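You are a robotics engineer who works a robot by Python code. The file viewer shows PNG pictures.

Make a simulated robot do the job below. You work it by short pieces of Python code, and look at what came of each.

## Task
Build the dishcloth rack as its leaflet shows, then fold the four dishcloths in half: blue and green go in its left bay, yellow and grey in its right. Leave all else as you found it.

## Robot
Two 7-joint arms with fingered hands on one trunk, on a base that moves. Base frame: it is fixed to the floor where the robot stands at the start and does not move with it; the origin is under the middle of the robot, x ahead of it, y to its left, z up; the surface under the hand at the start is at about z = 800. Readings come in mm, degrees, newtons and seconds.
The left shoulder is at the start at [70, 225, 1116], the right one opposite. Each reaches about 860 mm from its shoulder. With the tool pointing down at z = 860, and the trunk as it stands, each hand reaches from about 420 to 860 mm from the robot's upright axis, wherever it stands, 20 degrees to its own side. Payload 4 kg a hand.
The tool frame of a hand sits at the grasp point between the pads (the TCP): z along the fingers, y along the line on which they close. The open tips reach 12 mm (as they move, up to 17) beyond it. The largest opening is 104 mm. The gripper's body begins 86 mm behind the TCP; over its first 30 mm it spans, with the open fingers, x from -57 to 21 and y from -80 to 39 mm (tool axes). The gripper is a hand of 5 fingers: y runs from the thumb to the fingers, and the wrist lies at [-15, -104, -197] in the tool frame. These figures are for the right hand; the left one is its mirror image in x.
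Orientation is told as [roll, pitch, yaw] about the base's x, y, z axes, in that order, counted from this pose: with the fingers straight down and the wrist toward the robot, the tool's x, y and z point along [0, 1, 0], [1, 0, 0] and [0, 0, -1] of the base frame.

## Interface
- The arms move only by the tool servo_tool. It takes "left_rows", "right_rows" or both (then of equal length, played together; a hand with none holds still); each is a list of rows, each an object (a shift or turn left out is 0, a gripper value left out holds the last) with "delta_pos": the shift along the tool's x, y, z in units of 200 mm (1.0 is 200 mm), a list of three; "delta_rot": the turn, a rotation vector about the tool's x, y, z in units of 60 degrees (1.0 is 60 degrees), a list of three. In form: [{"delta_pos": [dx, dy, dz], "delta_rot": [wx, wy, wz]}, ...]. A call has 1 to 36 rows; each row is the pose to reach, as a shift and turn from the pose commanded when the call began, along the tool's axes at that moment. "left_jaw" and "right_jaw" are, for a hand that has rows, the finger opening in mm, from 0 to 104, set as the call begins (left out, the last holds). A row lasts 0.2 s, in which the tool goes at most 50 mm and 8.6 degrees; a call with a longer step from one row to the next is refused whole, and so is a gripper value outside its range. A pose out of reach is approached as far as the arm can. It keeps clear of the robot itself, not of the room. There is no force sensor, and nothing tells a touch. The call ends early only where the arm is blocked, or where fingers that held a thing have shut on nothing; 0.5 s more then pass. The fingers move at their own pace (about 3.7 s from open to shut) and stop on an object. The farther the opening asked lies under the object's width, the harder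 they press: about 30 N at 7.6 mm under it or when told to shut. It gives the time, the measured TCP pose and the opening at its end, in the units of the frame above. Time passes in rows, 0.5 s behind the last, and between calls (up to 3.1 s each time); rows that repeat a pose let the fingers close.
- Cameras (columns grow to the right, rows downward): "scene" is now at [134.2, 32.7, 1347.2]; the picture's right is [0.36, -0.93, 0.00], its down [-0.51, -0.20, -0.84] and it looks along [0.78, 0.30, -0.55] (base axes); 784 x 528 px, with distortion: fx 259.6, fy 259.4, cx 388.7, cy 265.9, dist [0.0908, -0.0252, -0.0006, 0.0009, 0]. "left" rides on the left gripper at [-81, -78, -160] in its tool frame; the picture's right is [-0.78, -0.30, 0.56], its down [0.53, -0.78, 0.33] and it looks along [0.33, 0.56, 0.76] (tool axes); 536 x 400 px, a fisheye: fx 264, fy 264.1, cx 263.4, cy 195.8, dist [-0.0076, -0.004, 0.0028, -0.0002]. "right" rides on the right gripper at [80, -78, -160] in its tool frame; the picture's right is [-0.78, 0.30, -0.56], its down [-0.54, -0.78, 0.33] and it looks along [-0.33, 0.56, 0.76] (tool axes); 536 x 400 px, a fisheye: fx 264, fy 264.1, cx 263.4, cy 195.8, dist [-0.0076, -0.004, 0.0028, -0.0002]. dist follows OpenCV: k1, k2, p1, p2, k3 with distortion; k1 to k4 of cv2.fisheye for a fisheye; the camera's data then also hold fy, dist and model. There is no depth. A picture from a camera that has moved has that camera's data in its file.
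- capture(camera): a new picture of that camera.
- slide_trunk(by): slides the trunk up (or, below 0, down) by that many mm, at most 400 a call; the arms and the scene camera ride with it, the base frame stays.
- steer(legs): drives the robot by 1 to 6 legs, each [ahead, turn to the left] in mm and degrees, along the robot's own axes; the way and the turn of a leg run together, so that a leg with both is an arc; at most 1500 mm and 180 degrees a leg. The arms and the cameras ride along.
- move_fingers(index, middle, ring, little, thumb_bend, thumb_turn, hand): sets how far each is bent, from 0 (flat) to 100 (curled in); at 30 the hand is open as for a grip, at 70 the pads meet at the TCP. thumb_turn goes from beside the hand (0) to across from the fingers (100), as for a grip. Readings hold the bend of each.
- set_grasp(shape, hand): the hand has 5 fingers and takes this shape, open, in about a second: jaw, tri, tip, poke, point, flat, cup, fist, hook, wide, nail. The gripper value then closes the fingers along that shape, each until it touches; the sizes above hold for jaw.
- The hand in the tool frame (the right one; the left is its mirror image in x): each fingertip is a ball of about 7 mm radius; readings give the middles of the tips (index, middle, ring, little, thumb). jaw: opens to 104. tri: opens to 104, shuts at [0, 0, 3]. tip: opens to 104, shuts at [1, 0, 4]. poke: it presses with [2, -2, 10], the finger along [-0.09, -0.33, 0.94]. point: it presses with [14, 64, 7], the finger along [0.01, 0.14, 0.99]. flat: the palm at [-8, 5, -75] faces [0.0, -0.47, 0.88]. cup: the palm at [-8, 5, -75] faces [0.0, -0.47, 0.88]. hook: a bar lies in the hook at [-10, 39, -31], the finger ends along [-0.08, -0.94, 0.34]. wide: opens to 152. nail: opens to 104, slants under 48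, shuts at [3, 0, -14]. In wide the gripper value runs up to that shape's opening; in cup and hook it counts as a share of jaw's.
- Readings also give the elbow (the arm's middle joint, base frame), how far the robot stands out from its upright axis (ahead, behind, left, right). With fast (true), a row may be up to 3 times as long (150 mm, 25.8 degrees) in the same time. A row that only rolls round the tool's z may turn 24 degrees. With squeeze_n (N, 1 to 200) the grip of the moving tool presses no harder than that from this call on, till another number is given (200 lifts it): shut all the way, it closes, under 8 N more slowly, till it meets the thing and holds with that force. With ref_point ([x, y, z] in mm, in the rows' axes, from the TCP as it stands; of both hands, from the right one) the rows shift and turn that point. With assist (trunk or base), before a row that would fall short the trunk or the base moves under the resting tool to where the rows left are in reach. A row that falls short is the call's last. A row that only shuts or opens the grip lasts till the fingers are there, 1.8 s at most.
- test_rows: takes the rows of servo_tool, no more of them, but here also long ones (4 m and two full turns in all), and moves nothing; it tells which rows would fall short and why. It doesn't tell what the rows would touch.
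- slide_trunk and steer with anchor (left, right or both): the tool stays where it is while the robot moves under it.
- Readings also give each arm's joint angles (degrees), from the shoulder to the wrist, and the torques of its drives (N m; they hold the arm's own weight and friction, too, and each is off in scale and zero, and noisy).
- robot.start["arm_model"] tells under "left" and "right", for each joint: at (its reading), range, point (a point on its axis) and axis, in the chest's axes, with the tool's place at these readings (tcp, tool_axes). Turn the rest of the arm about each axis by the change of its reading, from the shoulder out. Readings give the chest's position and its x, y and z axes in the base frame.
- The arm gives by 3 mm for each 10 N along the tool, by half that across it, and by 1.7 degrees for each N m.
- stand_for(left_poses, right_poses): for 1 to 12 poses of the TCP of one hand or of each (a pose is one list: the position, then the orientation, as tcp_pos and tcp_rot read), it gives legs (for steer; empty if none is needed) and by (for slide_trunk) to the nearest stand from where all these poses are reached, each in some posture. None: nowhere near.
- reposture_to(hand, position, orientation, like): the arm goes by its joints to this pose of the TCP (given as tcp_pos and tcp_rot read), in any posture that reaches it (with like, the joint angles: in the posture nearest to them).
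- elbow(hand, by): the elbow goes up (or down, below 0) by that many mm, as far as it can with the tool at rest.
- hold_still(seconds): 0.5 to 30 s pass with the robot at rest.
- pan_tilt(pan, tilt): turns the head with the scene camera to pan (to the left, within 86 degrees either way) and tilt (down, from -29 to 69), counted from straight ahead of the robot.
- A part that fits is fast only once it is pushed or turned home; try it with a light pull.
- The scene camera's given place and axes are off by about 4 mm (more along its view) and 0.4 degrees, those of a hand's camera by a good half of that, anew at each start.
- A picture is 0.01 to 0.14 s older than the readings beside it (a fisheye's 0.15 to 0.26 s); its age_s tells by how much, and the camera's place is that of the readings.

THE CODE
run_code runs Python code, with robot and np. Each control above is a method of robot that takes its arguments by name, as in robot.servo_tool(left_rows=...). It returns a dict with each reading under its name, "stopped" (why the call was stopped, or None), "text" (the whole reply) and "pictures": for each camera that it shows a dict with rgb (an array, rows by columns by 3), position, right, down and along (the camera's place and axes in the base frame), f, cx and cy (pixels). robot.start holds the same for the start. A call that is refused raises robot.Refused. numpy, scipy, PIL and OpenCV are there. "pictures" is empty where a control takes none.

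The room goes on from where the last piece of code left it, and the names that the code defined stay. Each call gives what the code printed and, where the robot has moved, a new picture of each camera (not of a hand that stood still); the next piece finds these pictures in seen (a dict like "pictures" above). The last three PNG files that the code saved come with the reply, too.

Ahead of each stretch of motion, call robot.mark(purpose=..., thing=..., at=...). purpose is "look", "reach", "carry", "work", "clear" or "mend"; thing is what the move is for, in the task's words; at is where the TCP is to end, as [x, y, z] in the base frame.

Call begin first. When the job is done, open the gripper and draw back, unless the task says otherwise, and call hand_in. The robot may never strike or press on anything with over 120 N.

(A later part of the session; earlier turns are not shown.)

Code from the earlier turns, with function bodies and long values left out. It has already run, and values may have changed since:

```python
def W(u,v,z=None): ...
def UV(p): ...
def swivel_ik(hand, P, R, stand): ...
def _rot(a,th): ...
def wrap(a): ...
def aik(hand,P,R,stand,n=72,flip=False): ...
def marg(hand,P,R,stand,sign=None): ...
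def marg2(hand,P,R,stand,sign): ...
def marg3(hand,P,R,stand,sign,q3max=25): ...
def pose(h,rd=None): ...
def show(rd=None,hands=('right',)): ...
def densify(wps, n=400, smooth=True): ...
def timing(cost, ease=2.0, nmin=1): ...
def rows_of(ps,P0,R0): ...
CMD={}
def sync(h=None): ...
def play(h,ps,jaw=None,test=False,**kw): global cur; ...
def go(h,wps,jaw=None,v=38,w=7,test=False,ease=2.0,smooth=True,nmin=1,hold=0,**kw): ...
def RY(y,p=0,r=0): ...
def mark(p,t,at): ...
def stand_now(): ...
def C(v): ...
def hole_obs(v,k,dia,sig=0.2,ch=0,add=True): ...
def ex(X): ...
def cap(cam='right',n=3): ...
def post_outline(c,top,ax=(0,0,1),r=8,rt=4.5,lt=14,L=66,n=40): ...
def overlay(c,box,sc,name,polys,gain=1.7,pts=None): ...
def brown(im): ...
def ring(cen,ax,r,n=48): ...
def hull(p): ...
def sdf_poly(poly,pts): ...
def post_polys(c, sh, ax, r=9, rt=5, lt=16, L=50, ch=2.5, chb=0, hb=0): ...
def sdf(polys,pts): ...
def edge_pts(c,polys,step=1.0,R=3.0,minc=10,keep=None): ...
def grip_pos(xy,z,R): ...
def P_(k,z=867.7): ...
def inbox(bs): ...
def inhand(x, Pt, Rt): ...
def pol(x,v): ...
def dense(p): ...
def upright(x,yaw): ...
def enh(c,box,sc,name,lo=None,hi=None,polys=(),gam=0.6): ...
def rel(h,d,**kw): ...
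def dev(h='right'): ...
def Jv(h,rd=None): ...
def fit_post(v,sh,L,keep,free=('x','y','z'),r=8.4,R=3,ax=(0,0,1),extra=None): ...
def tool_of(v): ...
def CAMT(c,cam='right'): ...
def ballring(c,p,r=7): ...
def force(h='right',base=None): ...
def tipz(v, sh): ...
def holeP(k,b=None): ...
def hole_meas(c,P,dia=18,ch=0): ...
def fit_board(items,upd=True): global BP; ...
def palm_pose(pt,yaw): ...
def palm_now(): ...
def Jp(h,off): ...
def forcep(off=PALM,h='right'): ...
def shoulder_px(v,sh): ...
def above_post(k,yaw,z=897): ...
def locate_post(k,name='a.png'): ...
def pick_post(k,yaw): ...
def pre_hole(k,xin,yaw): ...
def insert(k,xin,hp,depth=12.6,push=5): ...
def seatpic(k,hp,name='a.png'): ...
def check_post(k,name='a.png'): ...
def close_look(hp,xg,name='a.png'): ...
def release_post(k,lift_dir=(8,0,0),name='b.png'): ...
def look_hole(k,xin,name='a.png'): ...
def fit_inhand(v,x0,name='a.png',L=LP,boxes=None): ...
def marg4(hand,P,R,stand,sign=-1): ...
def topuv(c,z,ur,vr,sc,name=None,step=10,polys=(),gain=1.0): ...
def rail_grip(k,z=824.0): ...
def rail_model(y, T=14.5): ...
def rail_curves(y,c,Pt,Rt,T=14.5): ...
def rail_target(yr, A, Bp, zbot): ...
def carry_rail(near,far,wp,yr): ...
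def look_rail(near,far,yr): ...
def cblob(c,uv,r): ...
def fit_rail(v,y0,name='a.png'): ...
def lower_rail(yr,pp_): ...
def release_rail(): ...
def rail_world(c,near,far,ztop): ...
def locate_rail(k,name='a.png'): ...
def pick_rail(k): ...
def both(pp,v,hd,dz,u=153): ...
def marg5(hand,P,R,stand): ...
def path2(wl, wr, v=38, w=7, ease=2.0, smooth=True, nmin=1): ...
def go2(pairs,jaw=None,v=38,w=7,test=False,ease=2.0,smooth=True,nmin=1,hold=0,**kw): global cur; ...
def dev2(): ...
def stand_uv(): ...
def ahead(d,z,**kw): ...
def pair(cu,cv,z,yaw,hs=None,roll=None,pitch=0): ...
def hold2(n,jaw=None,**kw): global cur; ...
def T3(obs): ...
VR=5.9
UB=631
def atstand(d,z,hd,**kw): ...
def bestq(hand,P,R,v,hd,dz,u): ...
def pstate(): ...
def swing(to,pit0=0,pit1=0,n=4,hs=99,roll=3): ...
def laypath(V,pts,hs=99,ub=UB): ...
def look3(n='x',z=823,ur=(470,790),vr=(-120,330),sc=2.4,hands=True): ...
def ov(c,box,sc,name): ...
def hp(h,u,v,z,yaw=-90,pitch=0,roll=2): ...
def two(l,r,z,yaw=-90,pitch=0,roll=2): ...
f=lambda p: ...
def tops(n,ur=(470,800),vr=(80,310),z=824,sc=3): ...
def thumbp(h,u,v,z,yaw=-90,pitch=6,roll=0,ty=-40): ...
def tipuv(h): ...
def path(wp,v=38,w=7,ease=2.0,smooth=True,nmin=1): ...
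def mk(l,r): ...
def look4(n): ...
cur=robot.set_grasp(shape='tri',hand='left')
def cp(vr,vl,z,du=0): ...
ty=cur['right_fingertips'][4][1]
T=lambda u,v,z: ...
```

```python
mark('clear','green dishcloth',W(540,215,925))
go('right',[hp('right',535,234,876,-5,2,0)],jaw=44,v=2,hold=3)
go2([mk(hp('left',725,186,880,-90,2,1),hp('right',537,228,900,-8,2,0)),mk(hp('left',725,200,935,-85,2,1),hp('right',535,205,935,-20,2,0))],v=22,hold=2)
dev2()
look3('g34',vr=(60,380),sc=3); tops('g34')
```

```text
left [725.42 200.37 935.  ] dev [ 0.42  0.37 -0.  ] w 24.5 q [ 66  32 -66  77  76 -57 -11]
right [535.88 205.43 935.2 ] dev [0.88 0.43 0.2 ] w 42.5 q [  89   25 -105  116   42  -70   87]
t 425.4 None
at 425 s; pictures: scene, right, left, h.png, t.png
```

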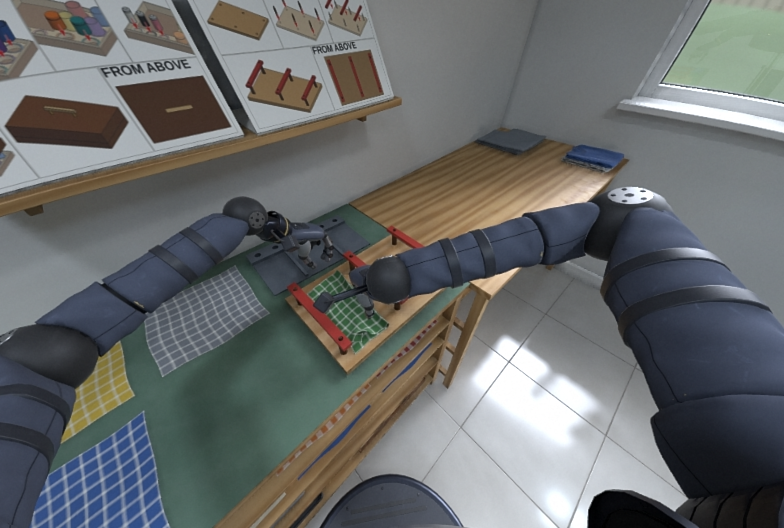

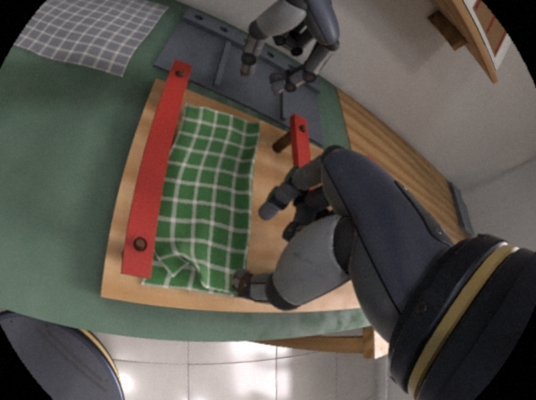

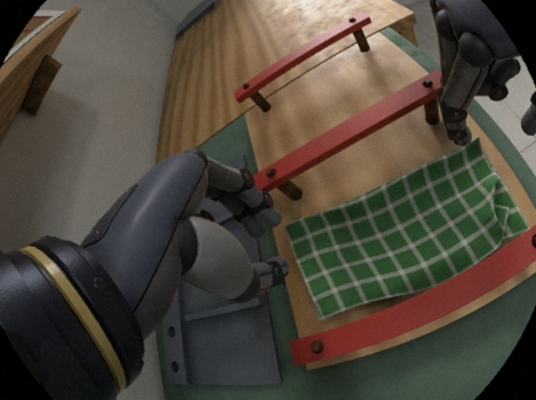

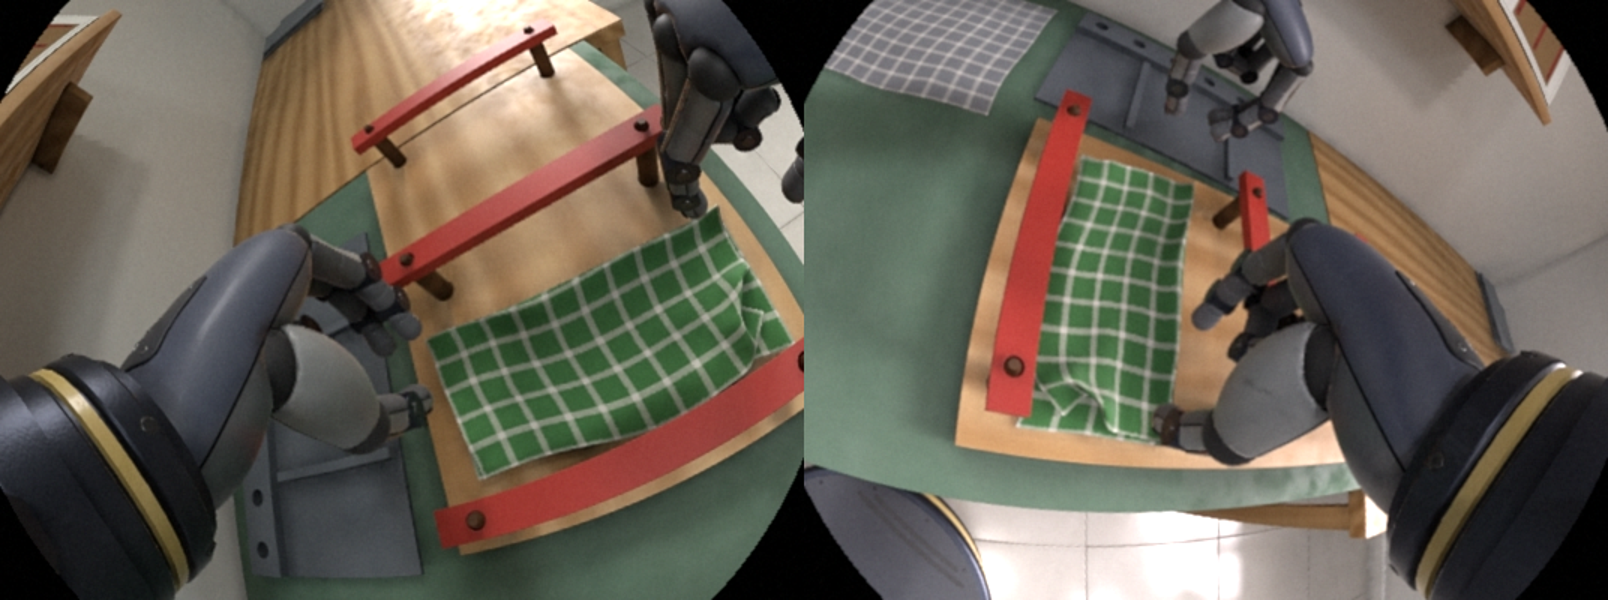

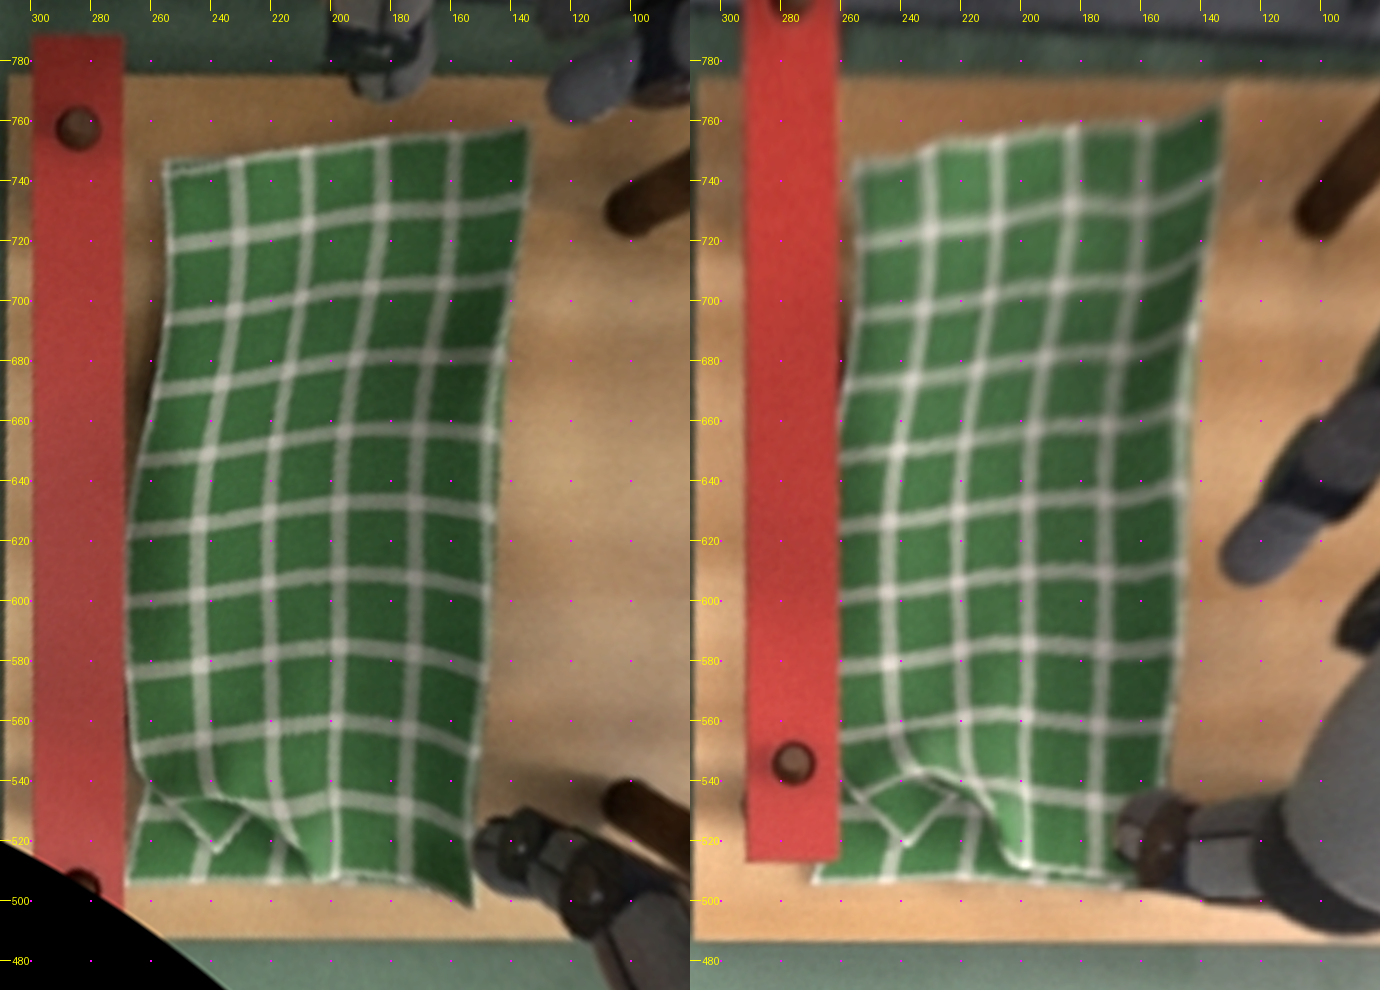

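```python
u0,v0,h0=stand_uv(); print(u0,v0,h0)
for dz in(100,50,0,-50):
    print('pick grey dz',dz,[both(pair(905,483,810,-1.3,hs=102,roll=1.5,pitch=1),v0,hd,dz,u=u0) for hd in(-4,0,4)])
keys=((50,1020,0),(66,950,3),(10,887,14),(-38,860,20),(-25,930,10))
for dz in(0,50,100):
  for hd in(-45,-51,-57,-63):
    print('dz',dz,'hd',hd,[both(pair(UB,VR+dv,z,-90,hs=102,roll=2,pitch=p),v0,hd,dz,u=u0) for dv,z,p in keys])
```

```text
140.7671884716639 495.7570359054757 -36.16593636333745
pick grey dz 100 [' 34/-99', ' 19/ 28', '-99/ 38']
pick grey dz 50 [' 38/ 24', ' 29/ 34', ' 18/ 42']
pick grey dz 0 [' 41/ 28', ' 33/ 37', ' 23/ 45']
pick grey dz -50 [' 42/ 30', ' 34/ 38', ' 26/ 46']
dz 0 hd -45 [' 40/ 14', ' 49/ 20', ' 43/ 24', ' 25/ 21', ' 21/ 25']
dz 0 hd -51 [' 52/ 13', ' 57/ 20', ' 55/ 20', ' 42/ 22', ' 40/ 25']
dz 0 hd -57 [' 50/ 16', ' 60/ 15', ' 64/ 16', ' 53/ 17', ' 52/ 19']
dz 0 hd -63 [' 51/  8', ' 55/  7', ' 70/  8', ' 61/  8', ' 61/ 10']
dz 50 hd -45 [' 42/ 23', ' 49/ 26', ' 41/ 22', '-99/ 23', ' 18/ 27']
dz 50 hd -51 [' 53/ 22', ' 60/ 21', ' 52/ 21', ' 35/ 22', ' 38/ 25']
dz 50 hd -57 [' 54/ 16', ' 62/ 15', ' 61/ 15', ' 47/ 16', ' 50/ 19']
dz 50 hd -63 [' 55/  8', ' 60/  7', ' 68/  7', ' 57/  7', ' 59/ 10']
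dz 100 hd -45 [' 43/ 25', ' 48/ 25', ' 34/ 23', '-99/ 26', '-99/ 28']
dz 100 hd -51 [' 54/ 23', ' 59/ 21', ' 47/ 20', ' 22/ 22', ' 34/ 24']
dz 100 hd -57 [' 58/ 17', ' 63/ 15', ' 56/ 15', ' 39/ 14', ' 47/ 18']
dz 100 hd -63 [' 57/  8', ' 64/  7', ' 64/  6', ' 50/  5', ' 56/  9']
at 425 s; pictures: none, as the robot has not moved
```

```python
G0=pair(900,483,850,-1.3,hs=102,roll=1.5,pitch=1)
mark('reach','grey dishcloth',G0['right'][0])
cur=robot.set_grasp(shape='tri',hand='right')
cur=robot.steer(legs=[[0,36]]); print(cur['stopped'])
cur=robot.slide_trunk(by=-50); print(cur['stopped'])
sync(); dev2(); print(stand_uv())
mid=mk(hp('left',840,596,880,-22,1,1.5),hp('right',770,415,880,5,1,1))
if go2([mid,G0],test=True): go2([mid,G0],jaw=36,v=34,w=7.5,hold=2)
dev2()
look3('y0',z=803,ur=(750,1060),vr=(330,640),sc=3); tops('y0',ur=(750,1060),vr=(330,640),z=803,sc=2.6)
```

```text
None
None
left [788.61 589.66 885.1 ] dev [0. 0. 0.] w 24.5 q [ 66  32 -66  78  75 -57 -10]
right [629.98 485.97 884.7 ] dev [0. 0. 0.] w 96.8 q [  89   25 -105  116   42  -70   87]
t 430.4 None
(np.float64(140.59089997077746), np.float64(495.89459449101366), np.float64(-1.0182808857059342))
every row is in reach
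left [902.8  584.79 849.5 ] dev [ 0.49 -0.18 -0.5 ] w 37.4 q [ 70  12 -68  47  43 -56  39]
right [898.24 380.05 849.9 ] dev [ 0.56 -0.97 -0.1 ] w 37.1 q [  82   13 -100   47   65  -46   50]
t 434.1 None
at 434 s; pictures: scene, right, left, h.png, t.png
```

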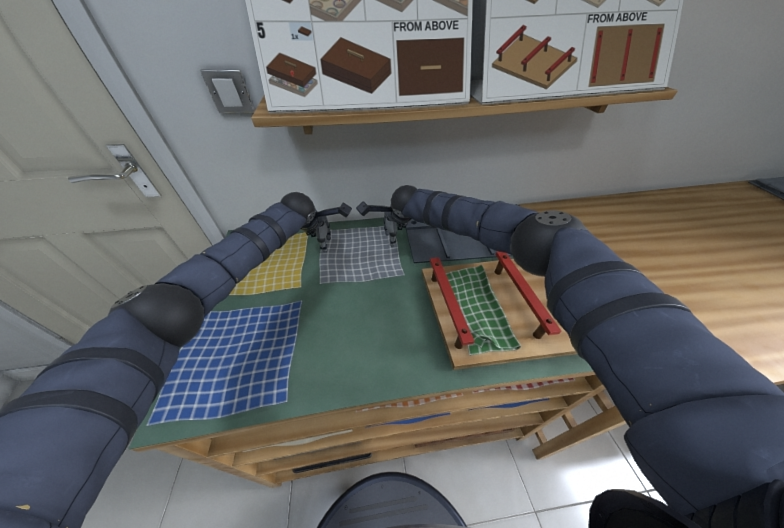

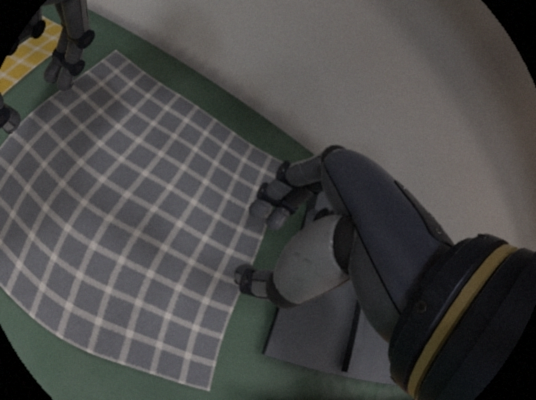

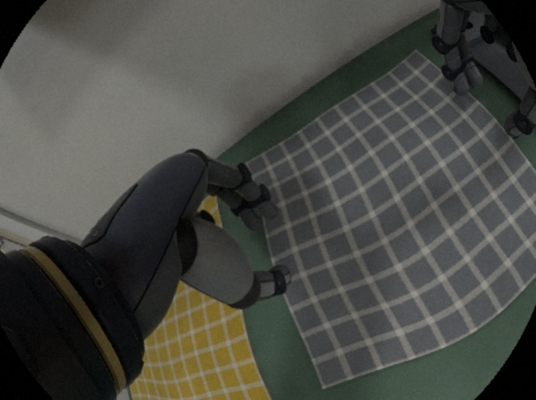

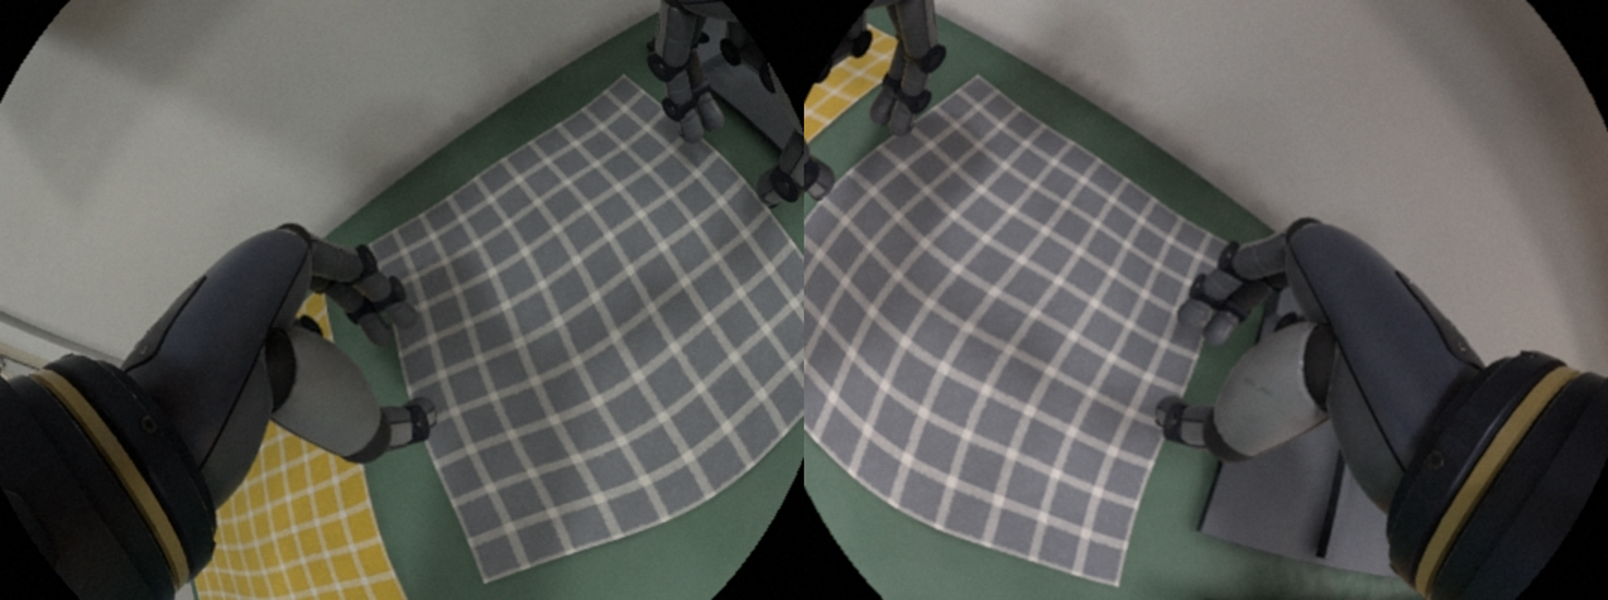

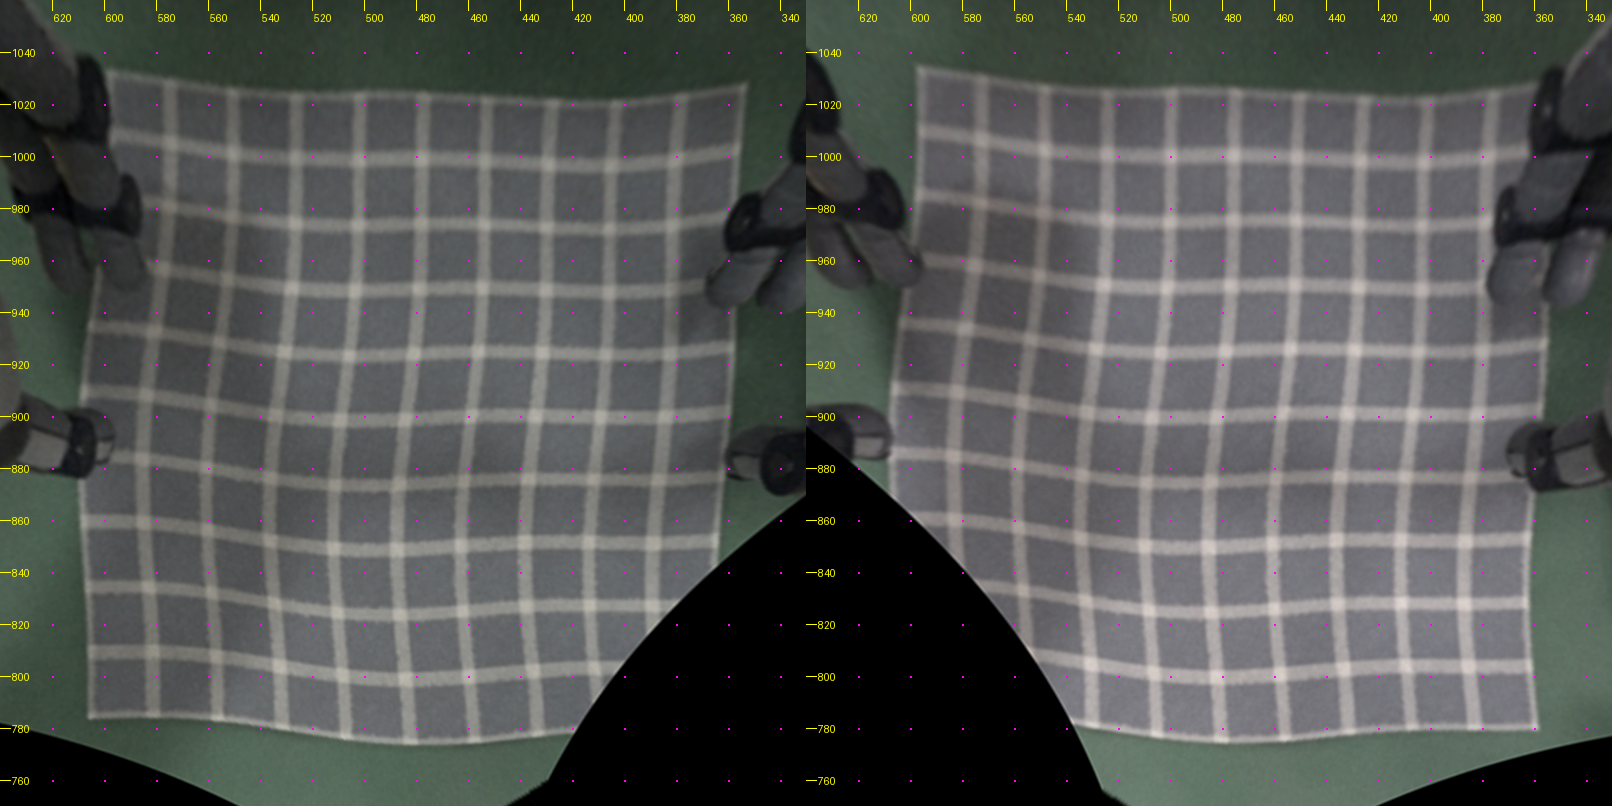

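```python
def gp(l,r,z,yaw,pitch=0.8,roll=1.5): return mk(hp('left',*l,z,yaw,pitch,roll),hp('right',*r,z,yaw,pitch,roll))
gl,gr=(908.6,584),(900.0,383.5)
mark('reach','grey dishcloth',W(*gr,809))
go2([gp(gl,gr,822,-4.2)],v=16); go2([gp(gl,gr,808.8,-4.2)],v=6)
dev2(); print(tipuv('left')[[0,1,4]],tipuv('right')[[0,1,4]])
hold2(8,jaw=0,squeeze_n=15)
if cur['stopped']: sync()
dev2(); print(tipuv('left')[[0,1,4]],tipuv('right')[[0,1,4]])
look3('y1',z=803,ur=(750,1060),vr=(330,640),sc=3); tops('y1',ur=(750,1060),vr=(330,640),z=803,sc=2.6)
```

```text
left [908.33 583.88 812.4 ] dev [-0.27 -0.12  3.6 ] w 35.6 q [ 68   8 -68  37  45 -49  31]
right [900.13 383.35 812.8 ] dev [ 0.13 -0.15  4.  ] w 37.4 q [  78    9 -100   40   63  -44   52]
t 436.3 None
[[932.42 572.48 809.32]
 [933.86 590.6  808.38]
 [883.34 586.93 808.92]] [[925.79 390.71 808.85]
 [923.36 373.49 810.01]
 [874.29 385.65 809.11]]
left [908.97 582.53 812.5 ] dev [ 0.37 -1.47  3.7 ] w 0.7 q [ 68   8 -68  37  45 -49  32]
right [899.25 383.52 812.  ] dev [-0.75  0.02  3.2 ] w 0.0 q [  78    9 -100   40   62  -44   52]
t 439.9 None
[[905.25 575.24 810.96]
 [914.06 591.99 809.5 ]
 [899.78 584.96 810.25]] [[895.61 391.17 809.64]
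 [895.02 375.74 810.4 ]
 [889.11 384.29 809.92]]
at 440 s; pictures: scene, right, left, h.png, t.png
```

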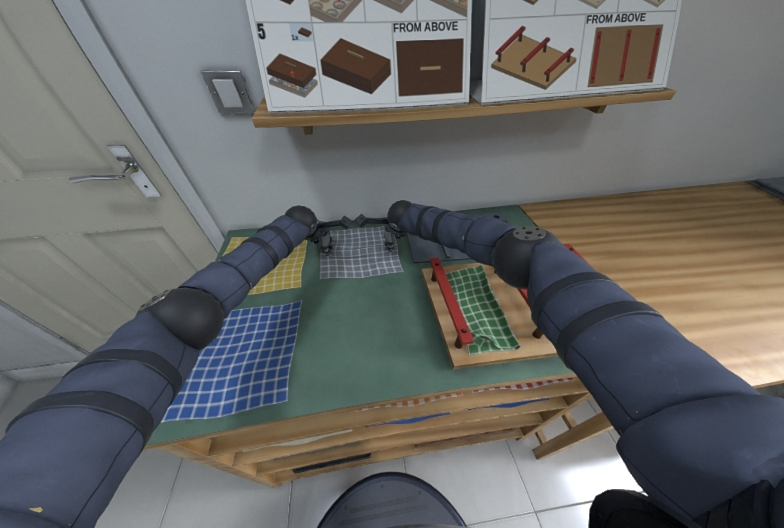

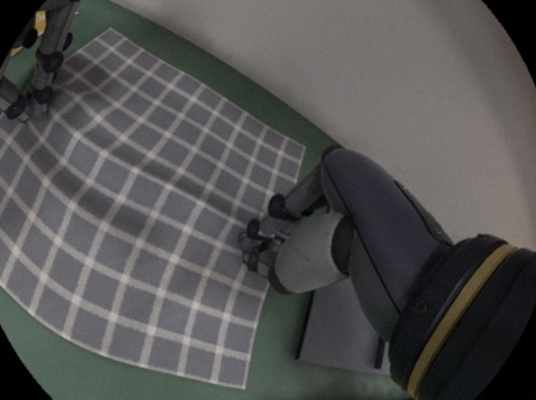

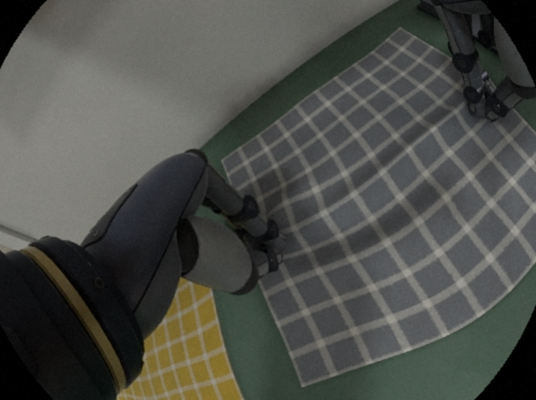

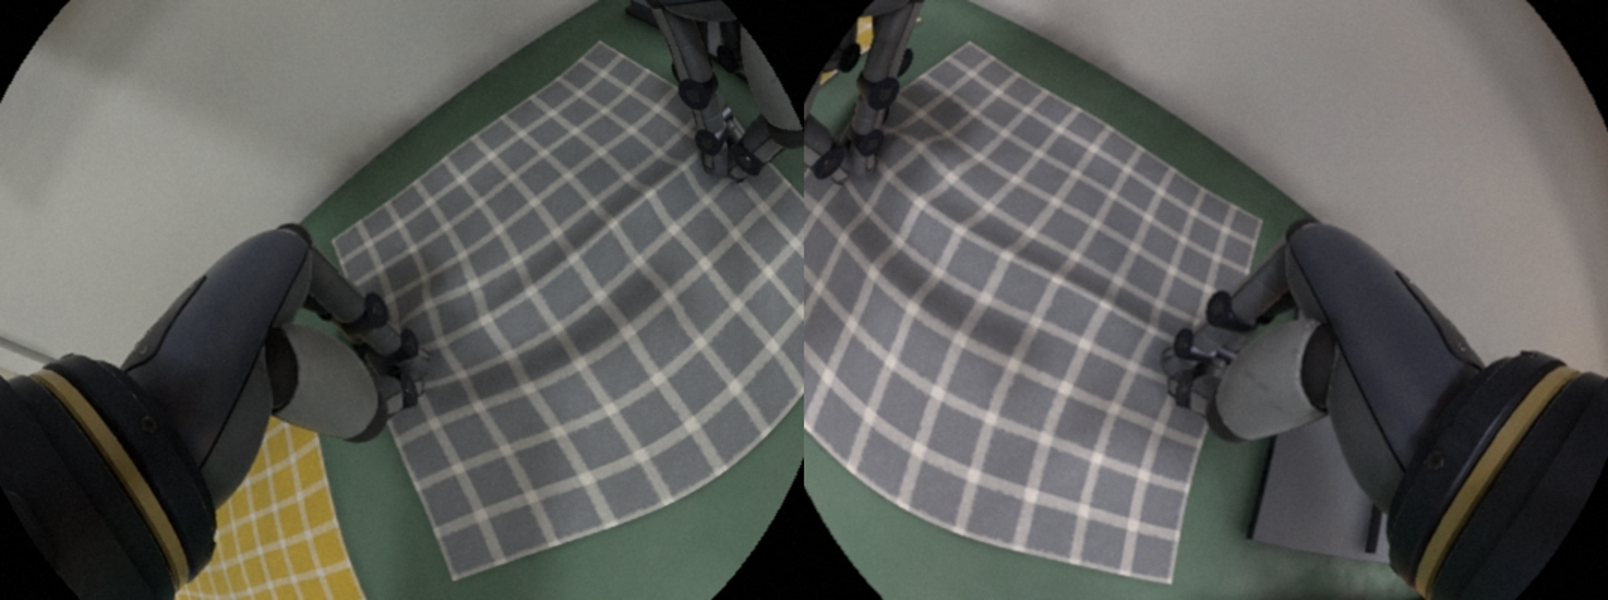

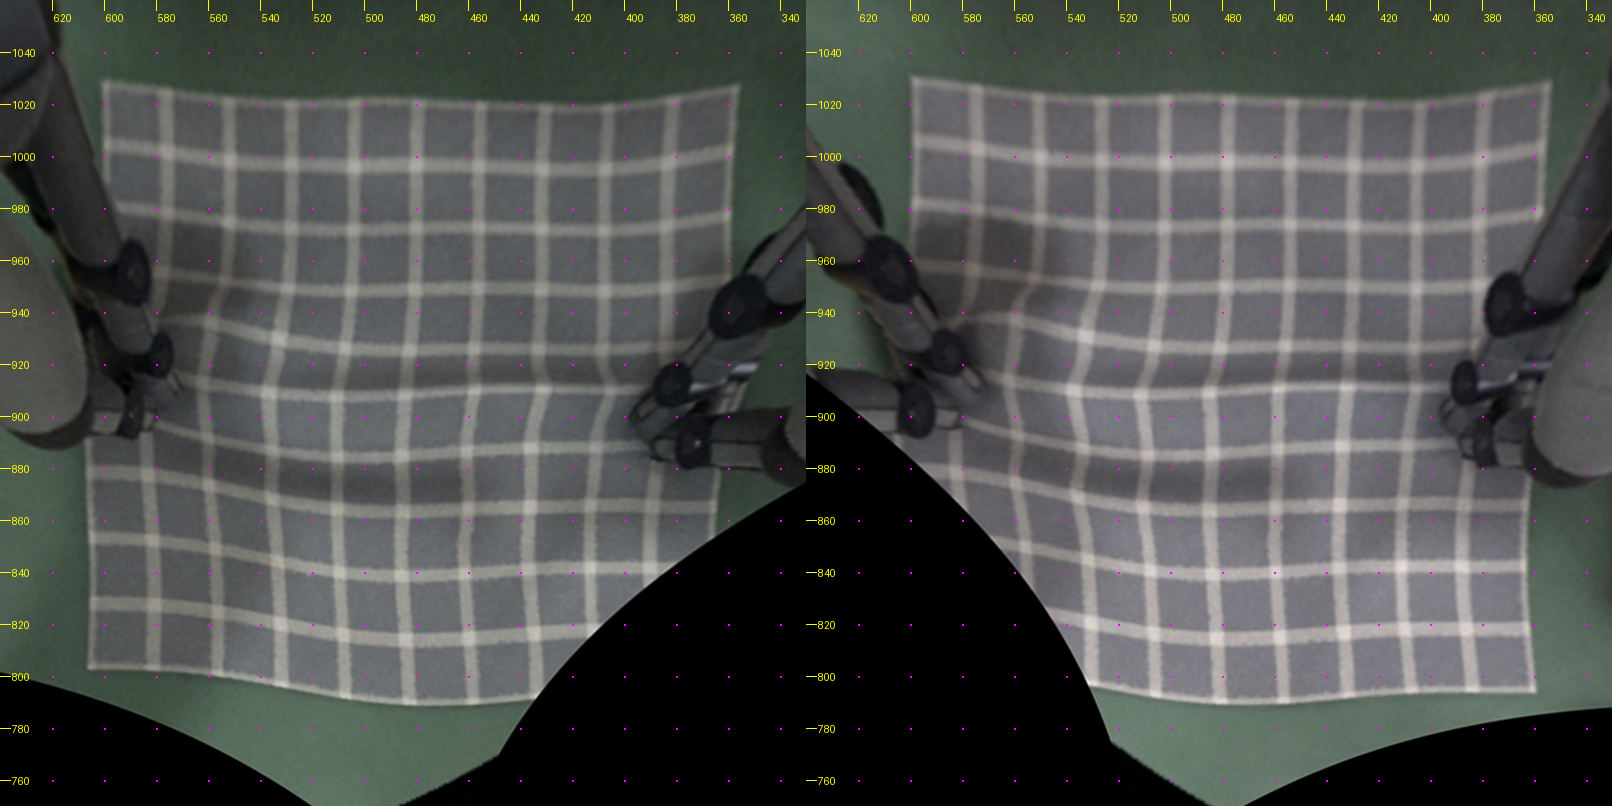

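```python
mark('mend','grey dishcloth',W(908,383.5,809))
go2([gp((910,584),(900,383.5),820,-4.2),gp((915,584),(906,383.5),828,-4.2)],jaw=32,v=5,hold=2)
dev2(); print(tipuv('left')[[0,1,4]],tipuv('right')[[0,1,4]])
look3('y2',z=803,ur=(750,1060),vr=(330,640),sc=3); tops('y2',ur=(750,1060),vr=(330,640),z=803,sc=2.6)
```

```text
left [915.45 583.77 828.  ] dev [ 0.45 -0.23 -0.  ] w 31.3 q [ 70   7 -67  36  46 -50  30]
right [906.82 383.63 827.8 ] dev [ 0.82  0.13 -0.2 ] w 32.4 q [  80    8 -101   39   65  -44   50]
t 441.8 None
[[938.09 573.17 824.53]
 [939.18 590.73 824.2 ]
 [891.71 584.93 824.94]] [[929.98 389.85 824.13]
 [929.87 372.43 823.63]
 [883.48 385.86 824.21]]
at 442 s; pictures: scene, right, left, h.png, t.png
```

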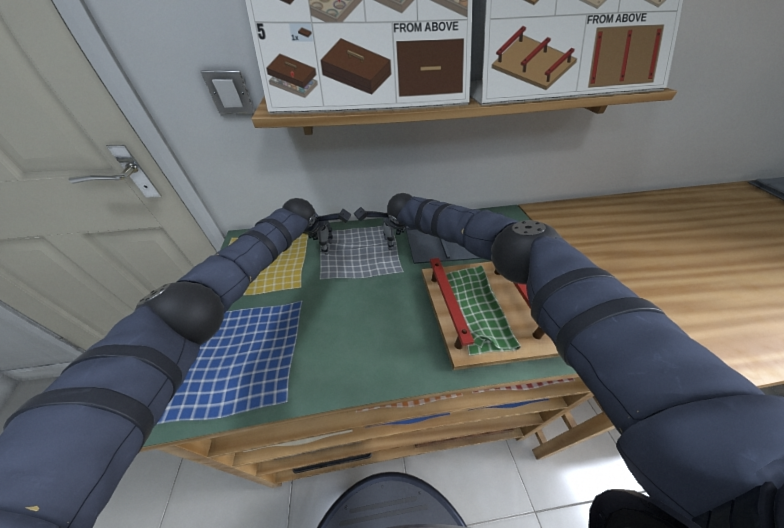

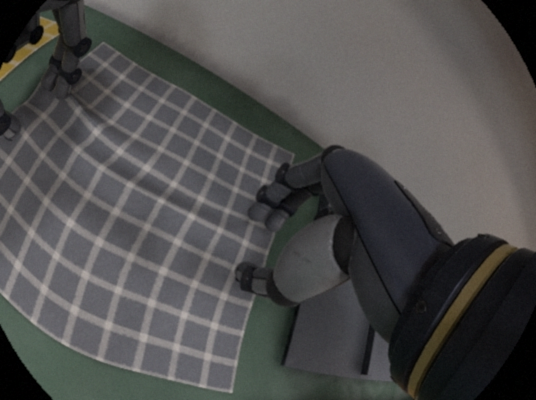

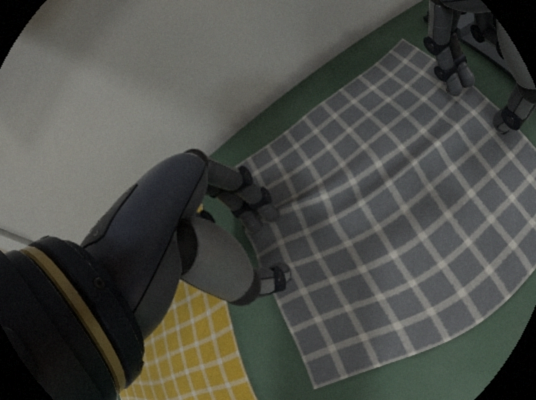

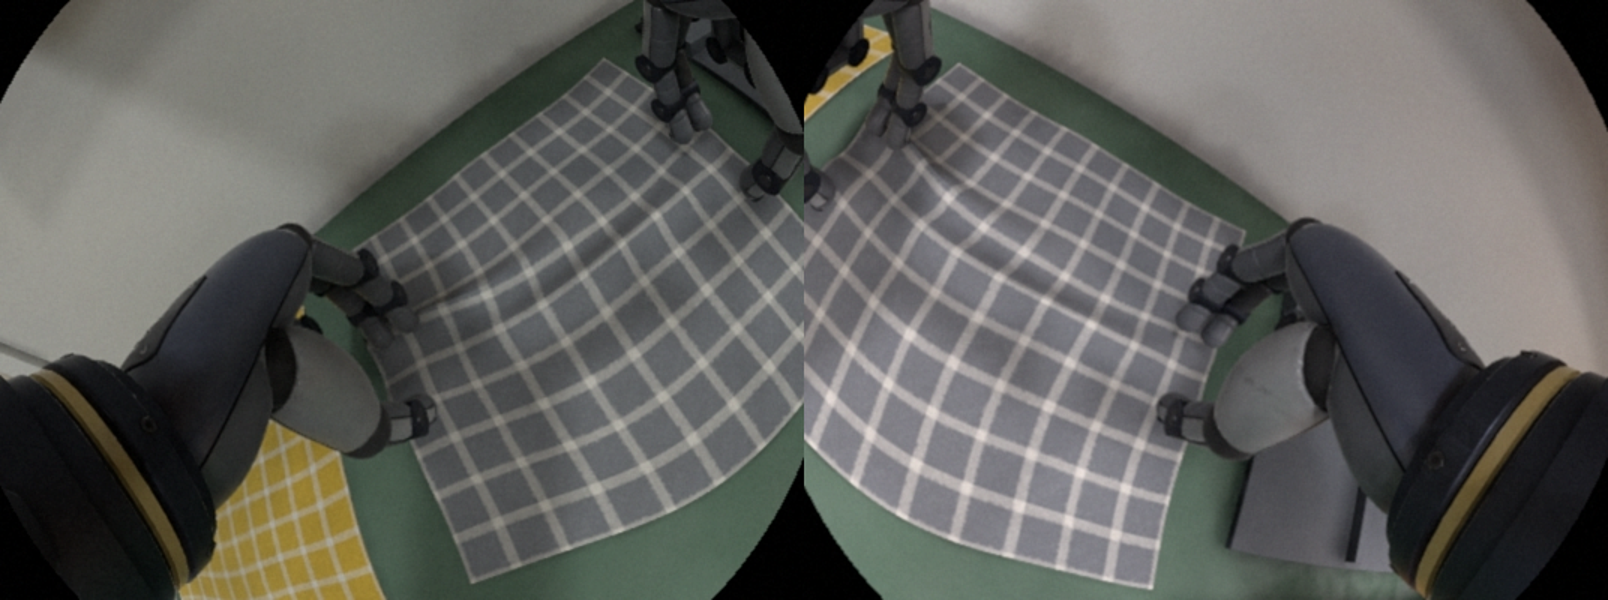

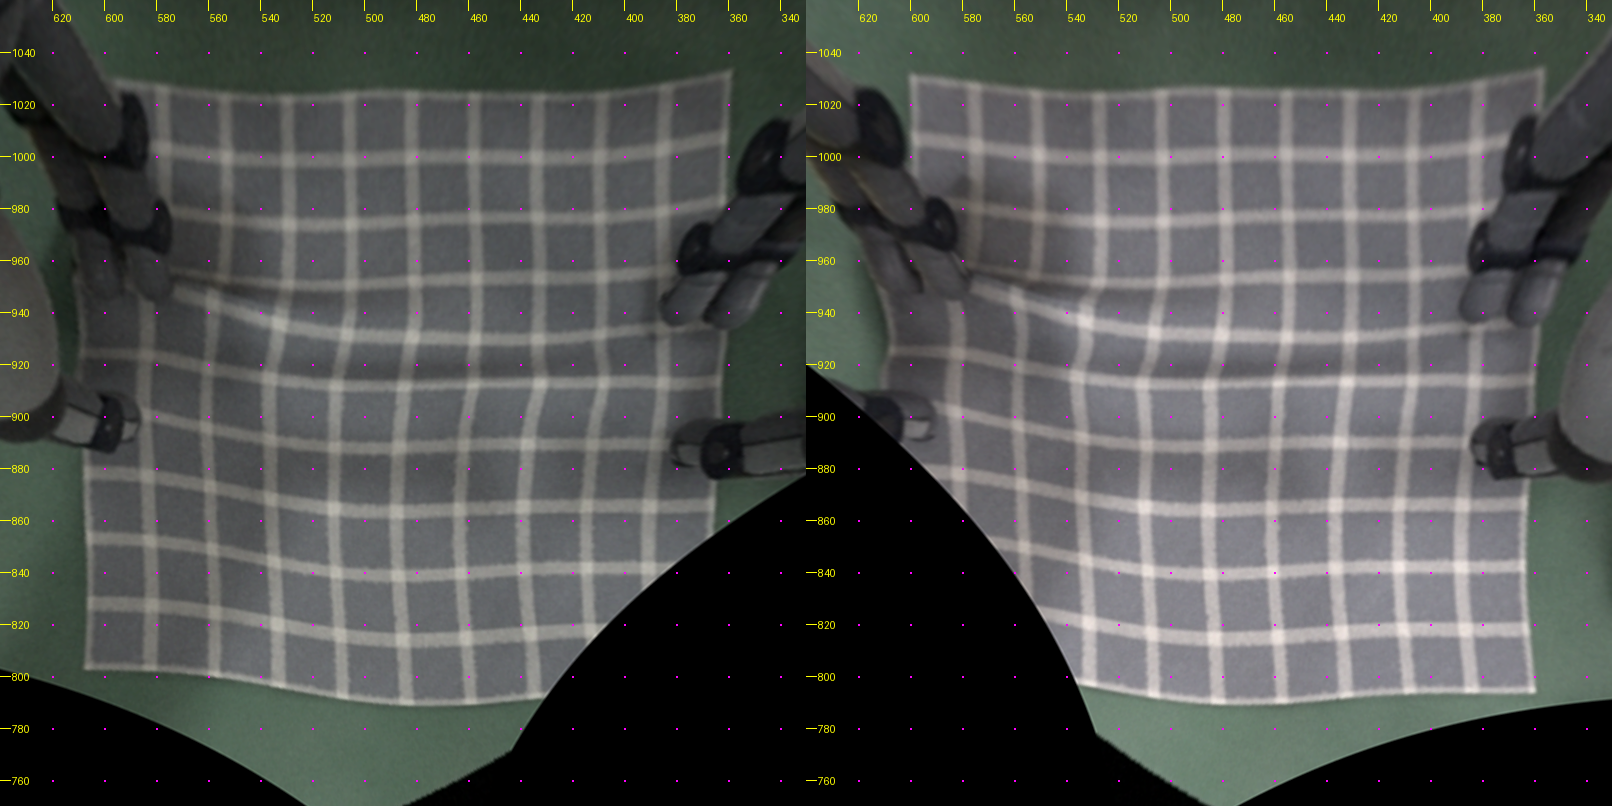

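```python
def gather(l,r,z,yaw,adv,n=9,pitch=0.8,roll=1.5,rate=2.7,test=False,sq=15):
    global cur
    d=np.array([np.cos(np.radians(yaw)),np.sin(np.radians(yaw))])
    ps=[gp(np.array(l)+d*min(adv,rate*(k+1)),np.array(r)+d*min(adv,rate*(k+1)),z,yaw,pitch,roll) for k in range(n)]
    a=dict(left_rows=rows_of([p['left'] for p in ps],*CMD['left']),right_rows=rows_of([p['right'] for p in ps],*CMD['right']))
    if test: t=robot.test_rows(**a)['text']; print(t.split('\n')[0][:400]); return t.startswith('every')
    cur=robot.servo_tool(left_jaw=0.,right_jaw=0.,squeeze_n=sq,**a); CMD.update(ps[-1])
    if cur['stopped']: print('STOPPED',cur['stopped']); sync()
gl,gr=(919.5,583),(911,383)
mark('reach','grey dishcloth',W(923,382,809))
if gather(gl,gr,808.8,-3,13,test=True):
    go2([gp((924,583),(912,383),828,-3)],jaw=44,v=3,hold=1)
    go2([gp((922,583),(911,383),818,-3),gp(gl,gr,808.8,-3)],v=6)
    dev2(); print(tipuv('left')[[0,1,4]],tipuv('right')[[0,1,4]])
    gather(gl,gr,808.8,-3,13,n=10)
    dev2(); print(tipuv('left')[[0,1,4]],tipuv('right')[[0,1,4]])
    look3('y3',z=803,ur=(750,1060),vr=(330,640),sc=3); tops('y3',ur=(750,1060),vr=(330,640),z=803,sc=2.6)
```

```text
every row is in reach
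left [919.54 582.33 812.2 ] dev [ 0.04 -0.67  3.4 ] w 42.1 q [ 70   3 -66  28  46 -47  28]
right [911.42 382.7  812.9 ] dev [ 0.42 -0.3   4.1 ] w 42.8 q [ 78   5 -99  32  67 -42  44]
t 444.8 None
[[947.55 571.63 808.52]
 [948.56 589.48 807.59]
 [890.76 584.15 808.44]] [[941.22 389.85 810.02]
 [941.36 372.34 808.92]
 [883.23 384.75 810.17]]
left [929.64 582.34 811.4 ] dev [-2.84  0.02  2.6 ] w 3.2 q [ 74  -5 -70   8  59 -40  16]
right [922.21 383.08 812.1 ] dev [-1.77  0.76  3.3 ] w 4.0 q [ 76   0 -96  19  72 -41  34]
t 447.6 None
[[926.7  573.93 809.62]
 [929.43 590.95 810.74]
 [913.21 581.7  809.52]] [[920.3  390.12 810.98]
 [919.57 372.67 809.66]
 [905.19 384.38 809.3 ]]
at 448 s; pictures: scene, right, left, h.png, t.png
```

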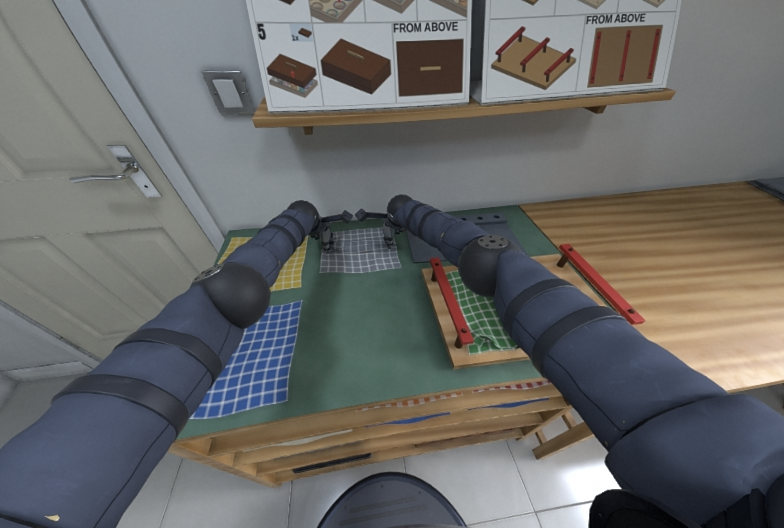

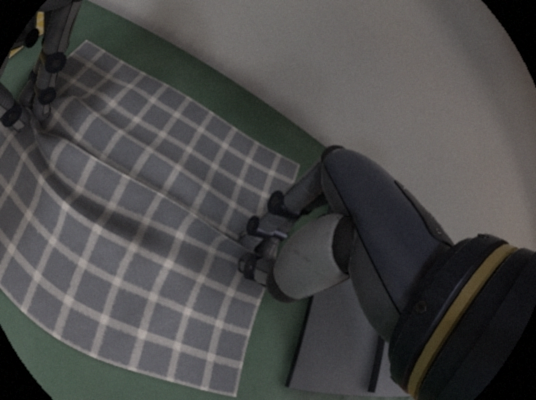

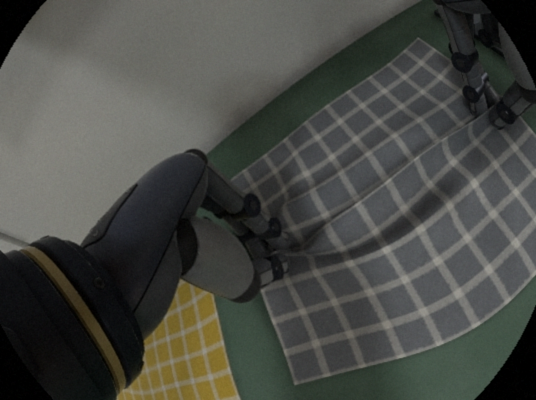

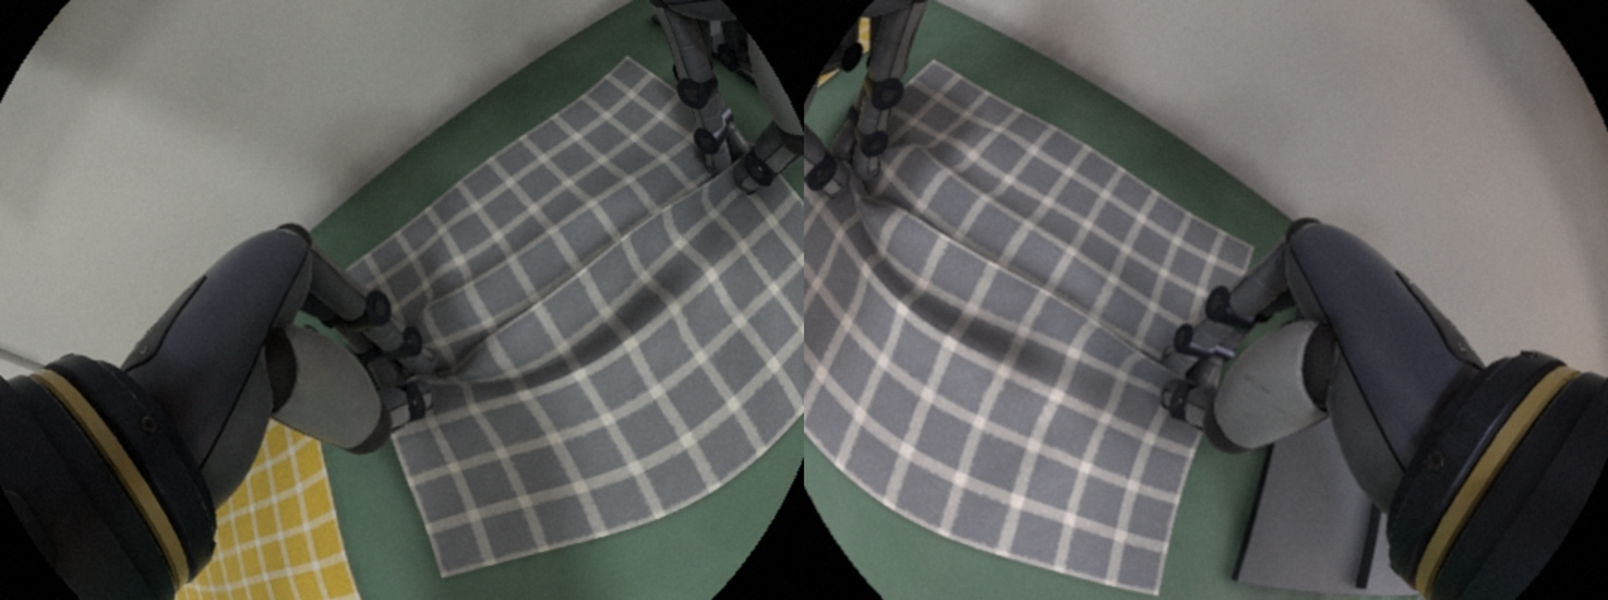

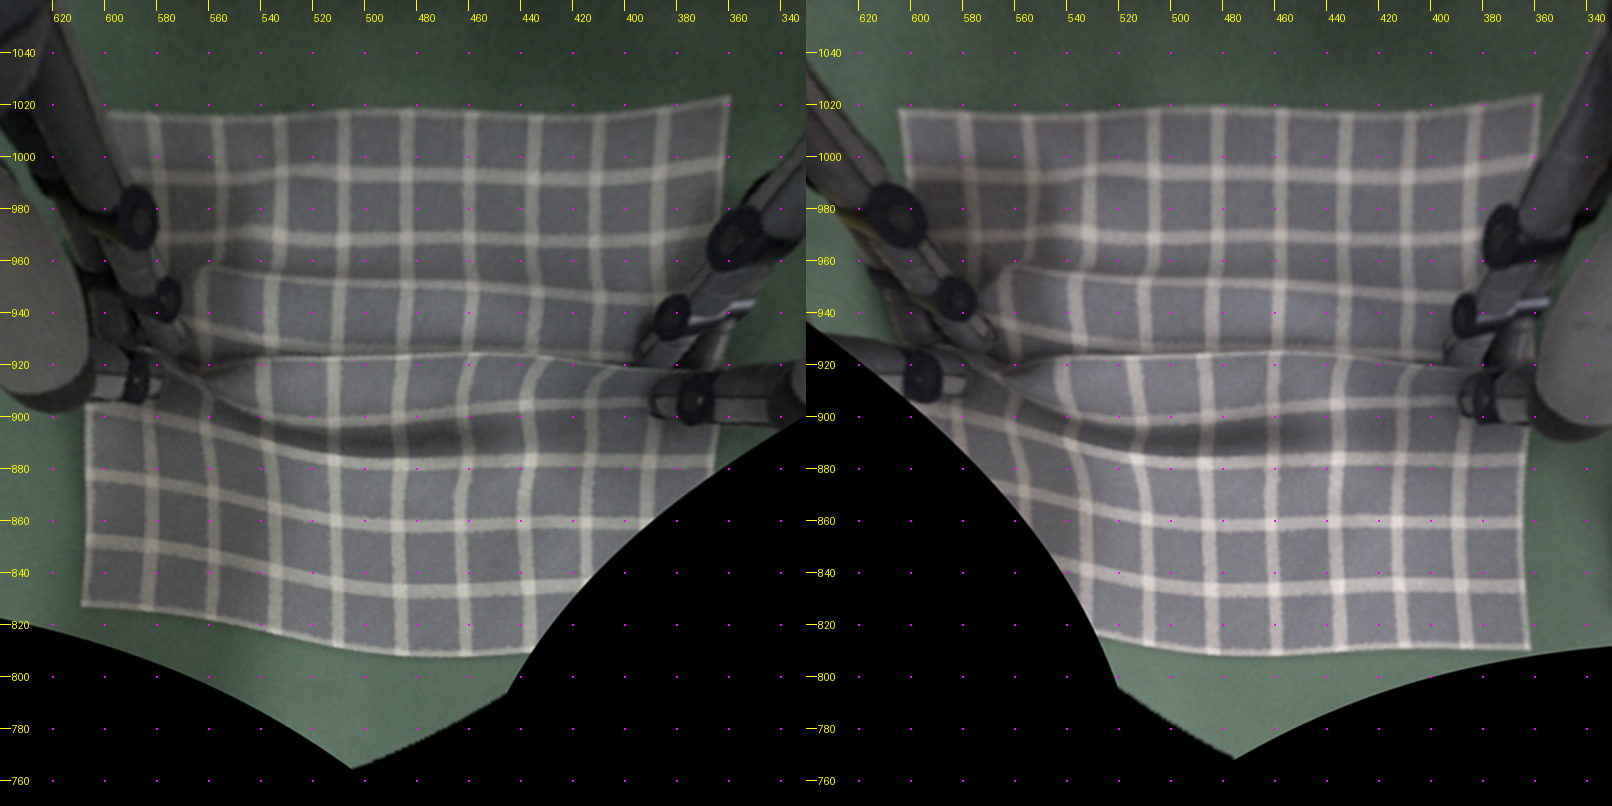

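```python
HSG=100
seq=[pair(920,483,845,-2.5,hs=HSG,roll=1.5,pitch=1),pair(890,483,915,-2,hs=HSG,roll=2,pitch=2),pair(800,484,965,-1,hs=HSG,roll=2,pitch=4),pair(665,487,1020,-1,hs=HSG,roll=2,pitch=4)]
mark('work','grey dishcloth',seq[-1]['right'][0])
if go2(seq,test=True): go2(seq,v=24,hold=3)
dev2()
look4('y4')
```

```text
every row is in reach
left [ 667.03  587.24 1020.3 ] dev [0.29 0.26 0.3 ] w 0.0 q [ 79  38 -69 120  50 -95  73]
right [ 663.36  386.91 1019.7 ] dev [ 0.11 -0.1  -0.3 ] w 0.0 q [105  40 -99 120  60 -77  86]
t 452.6 None
at 453 s; pictures: scene, right, left, h.png, s.png
```

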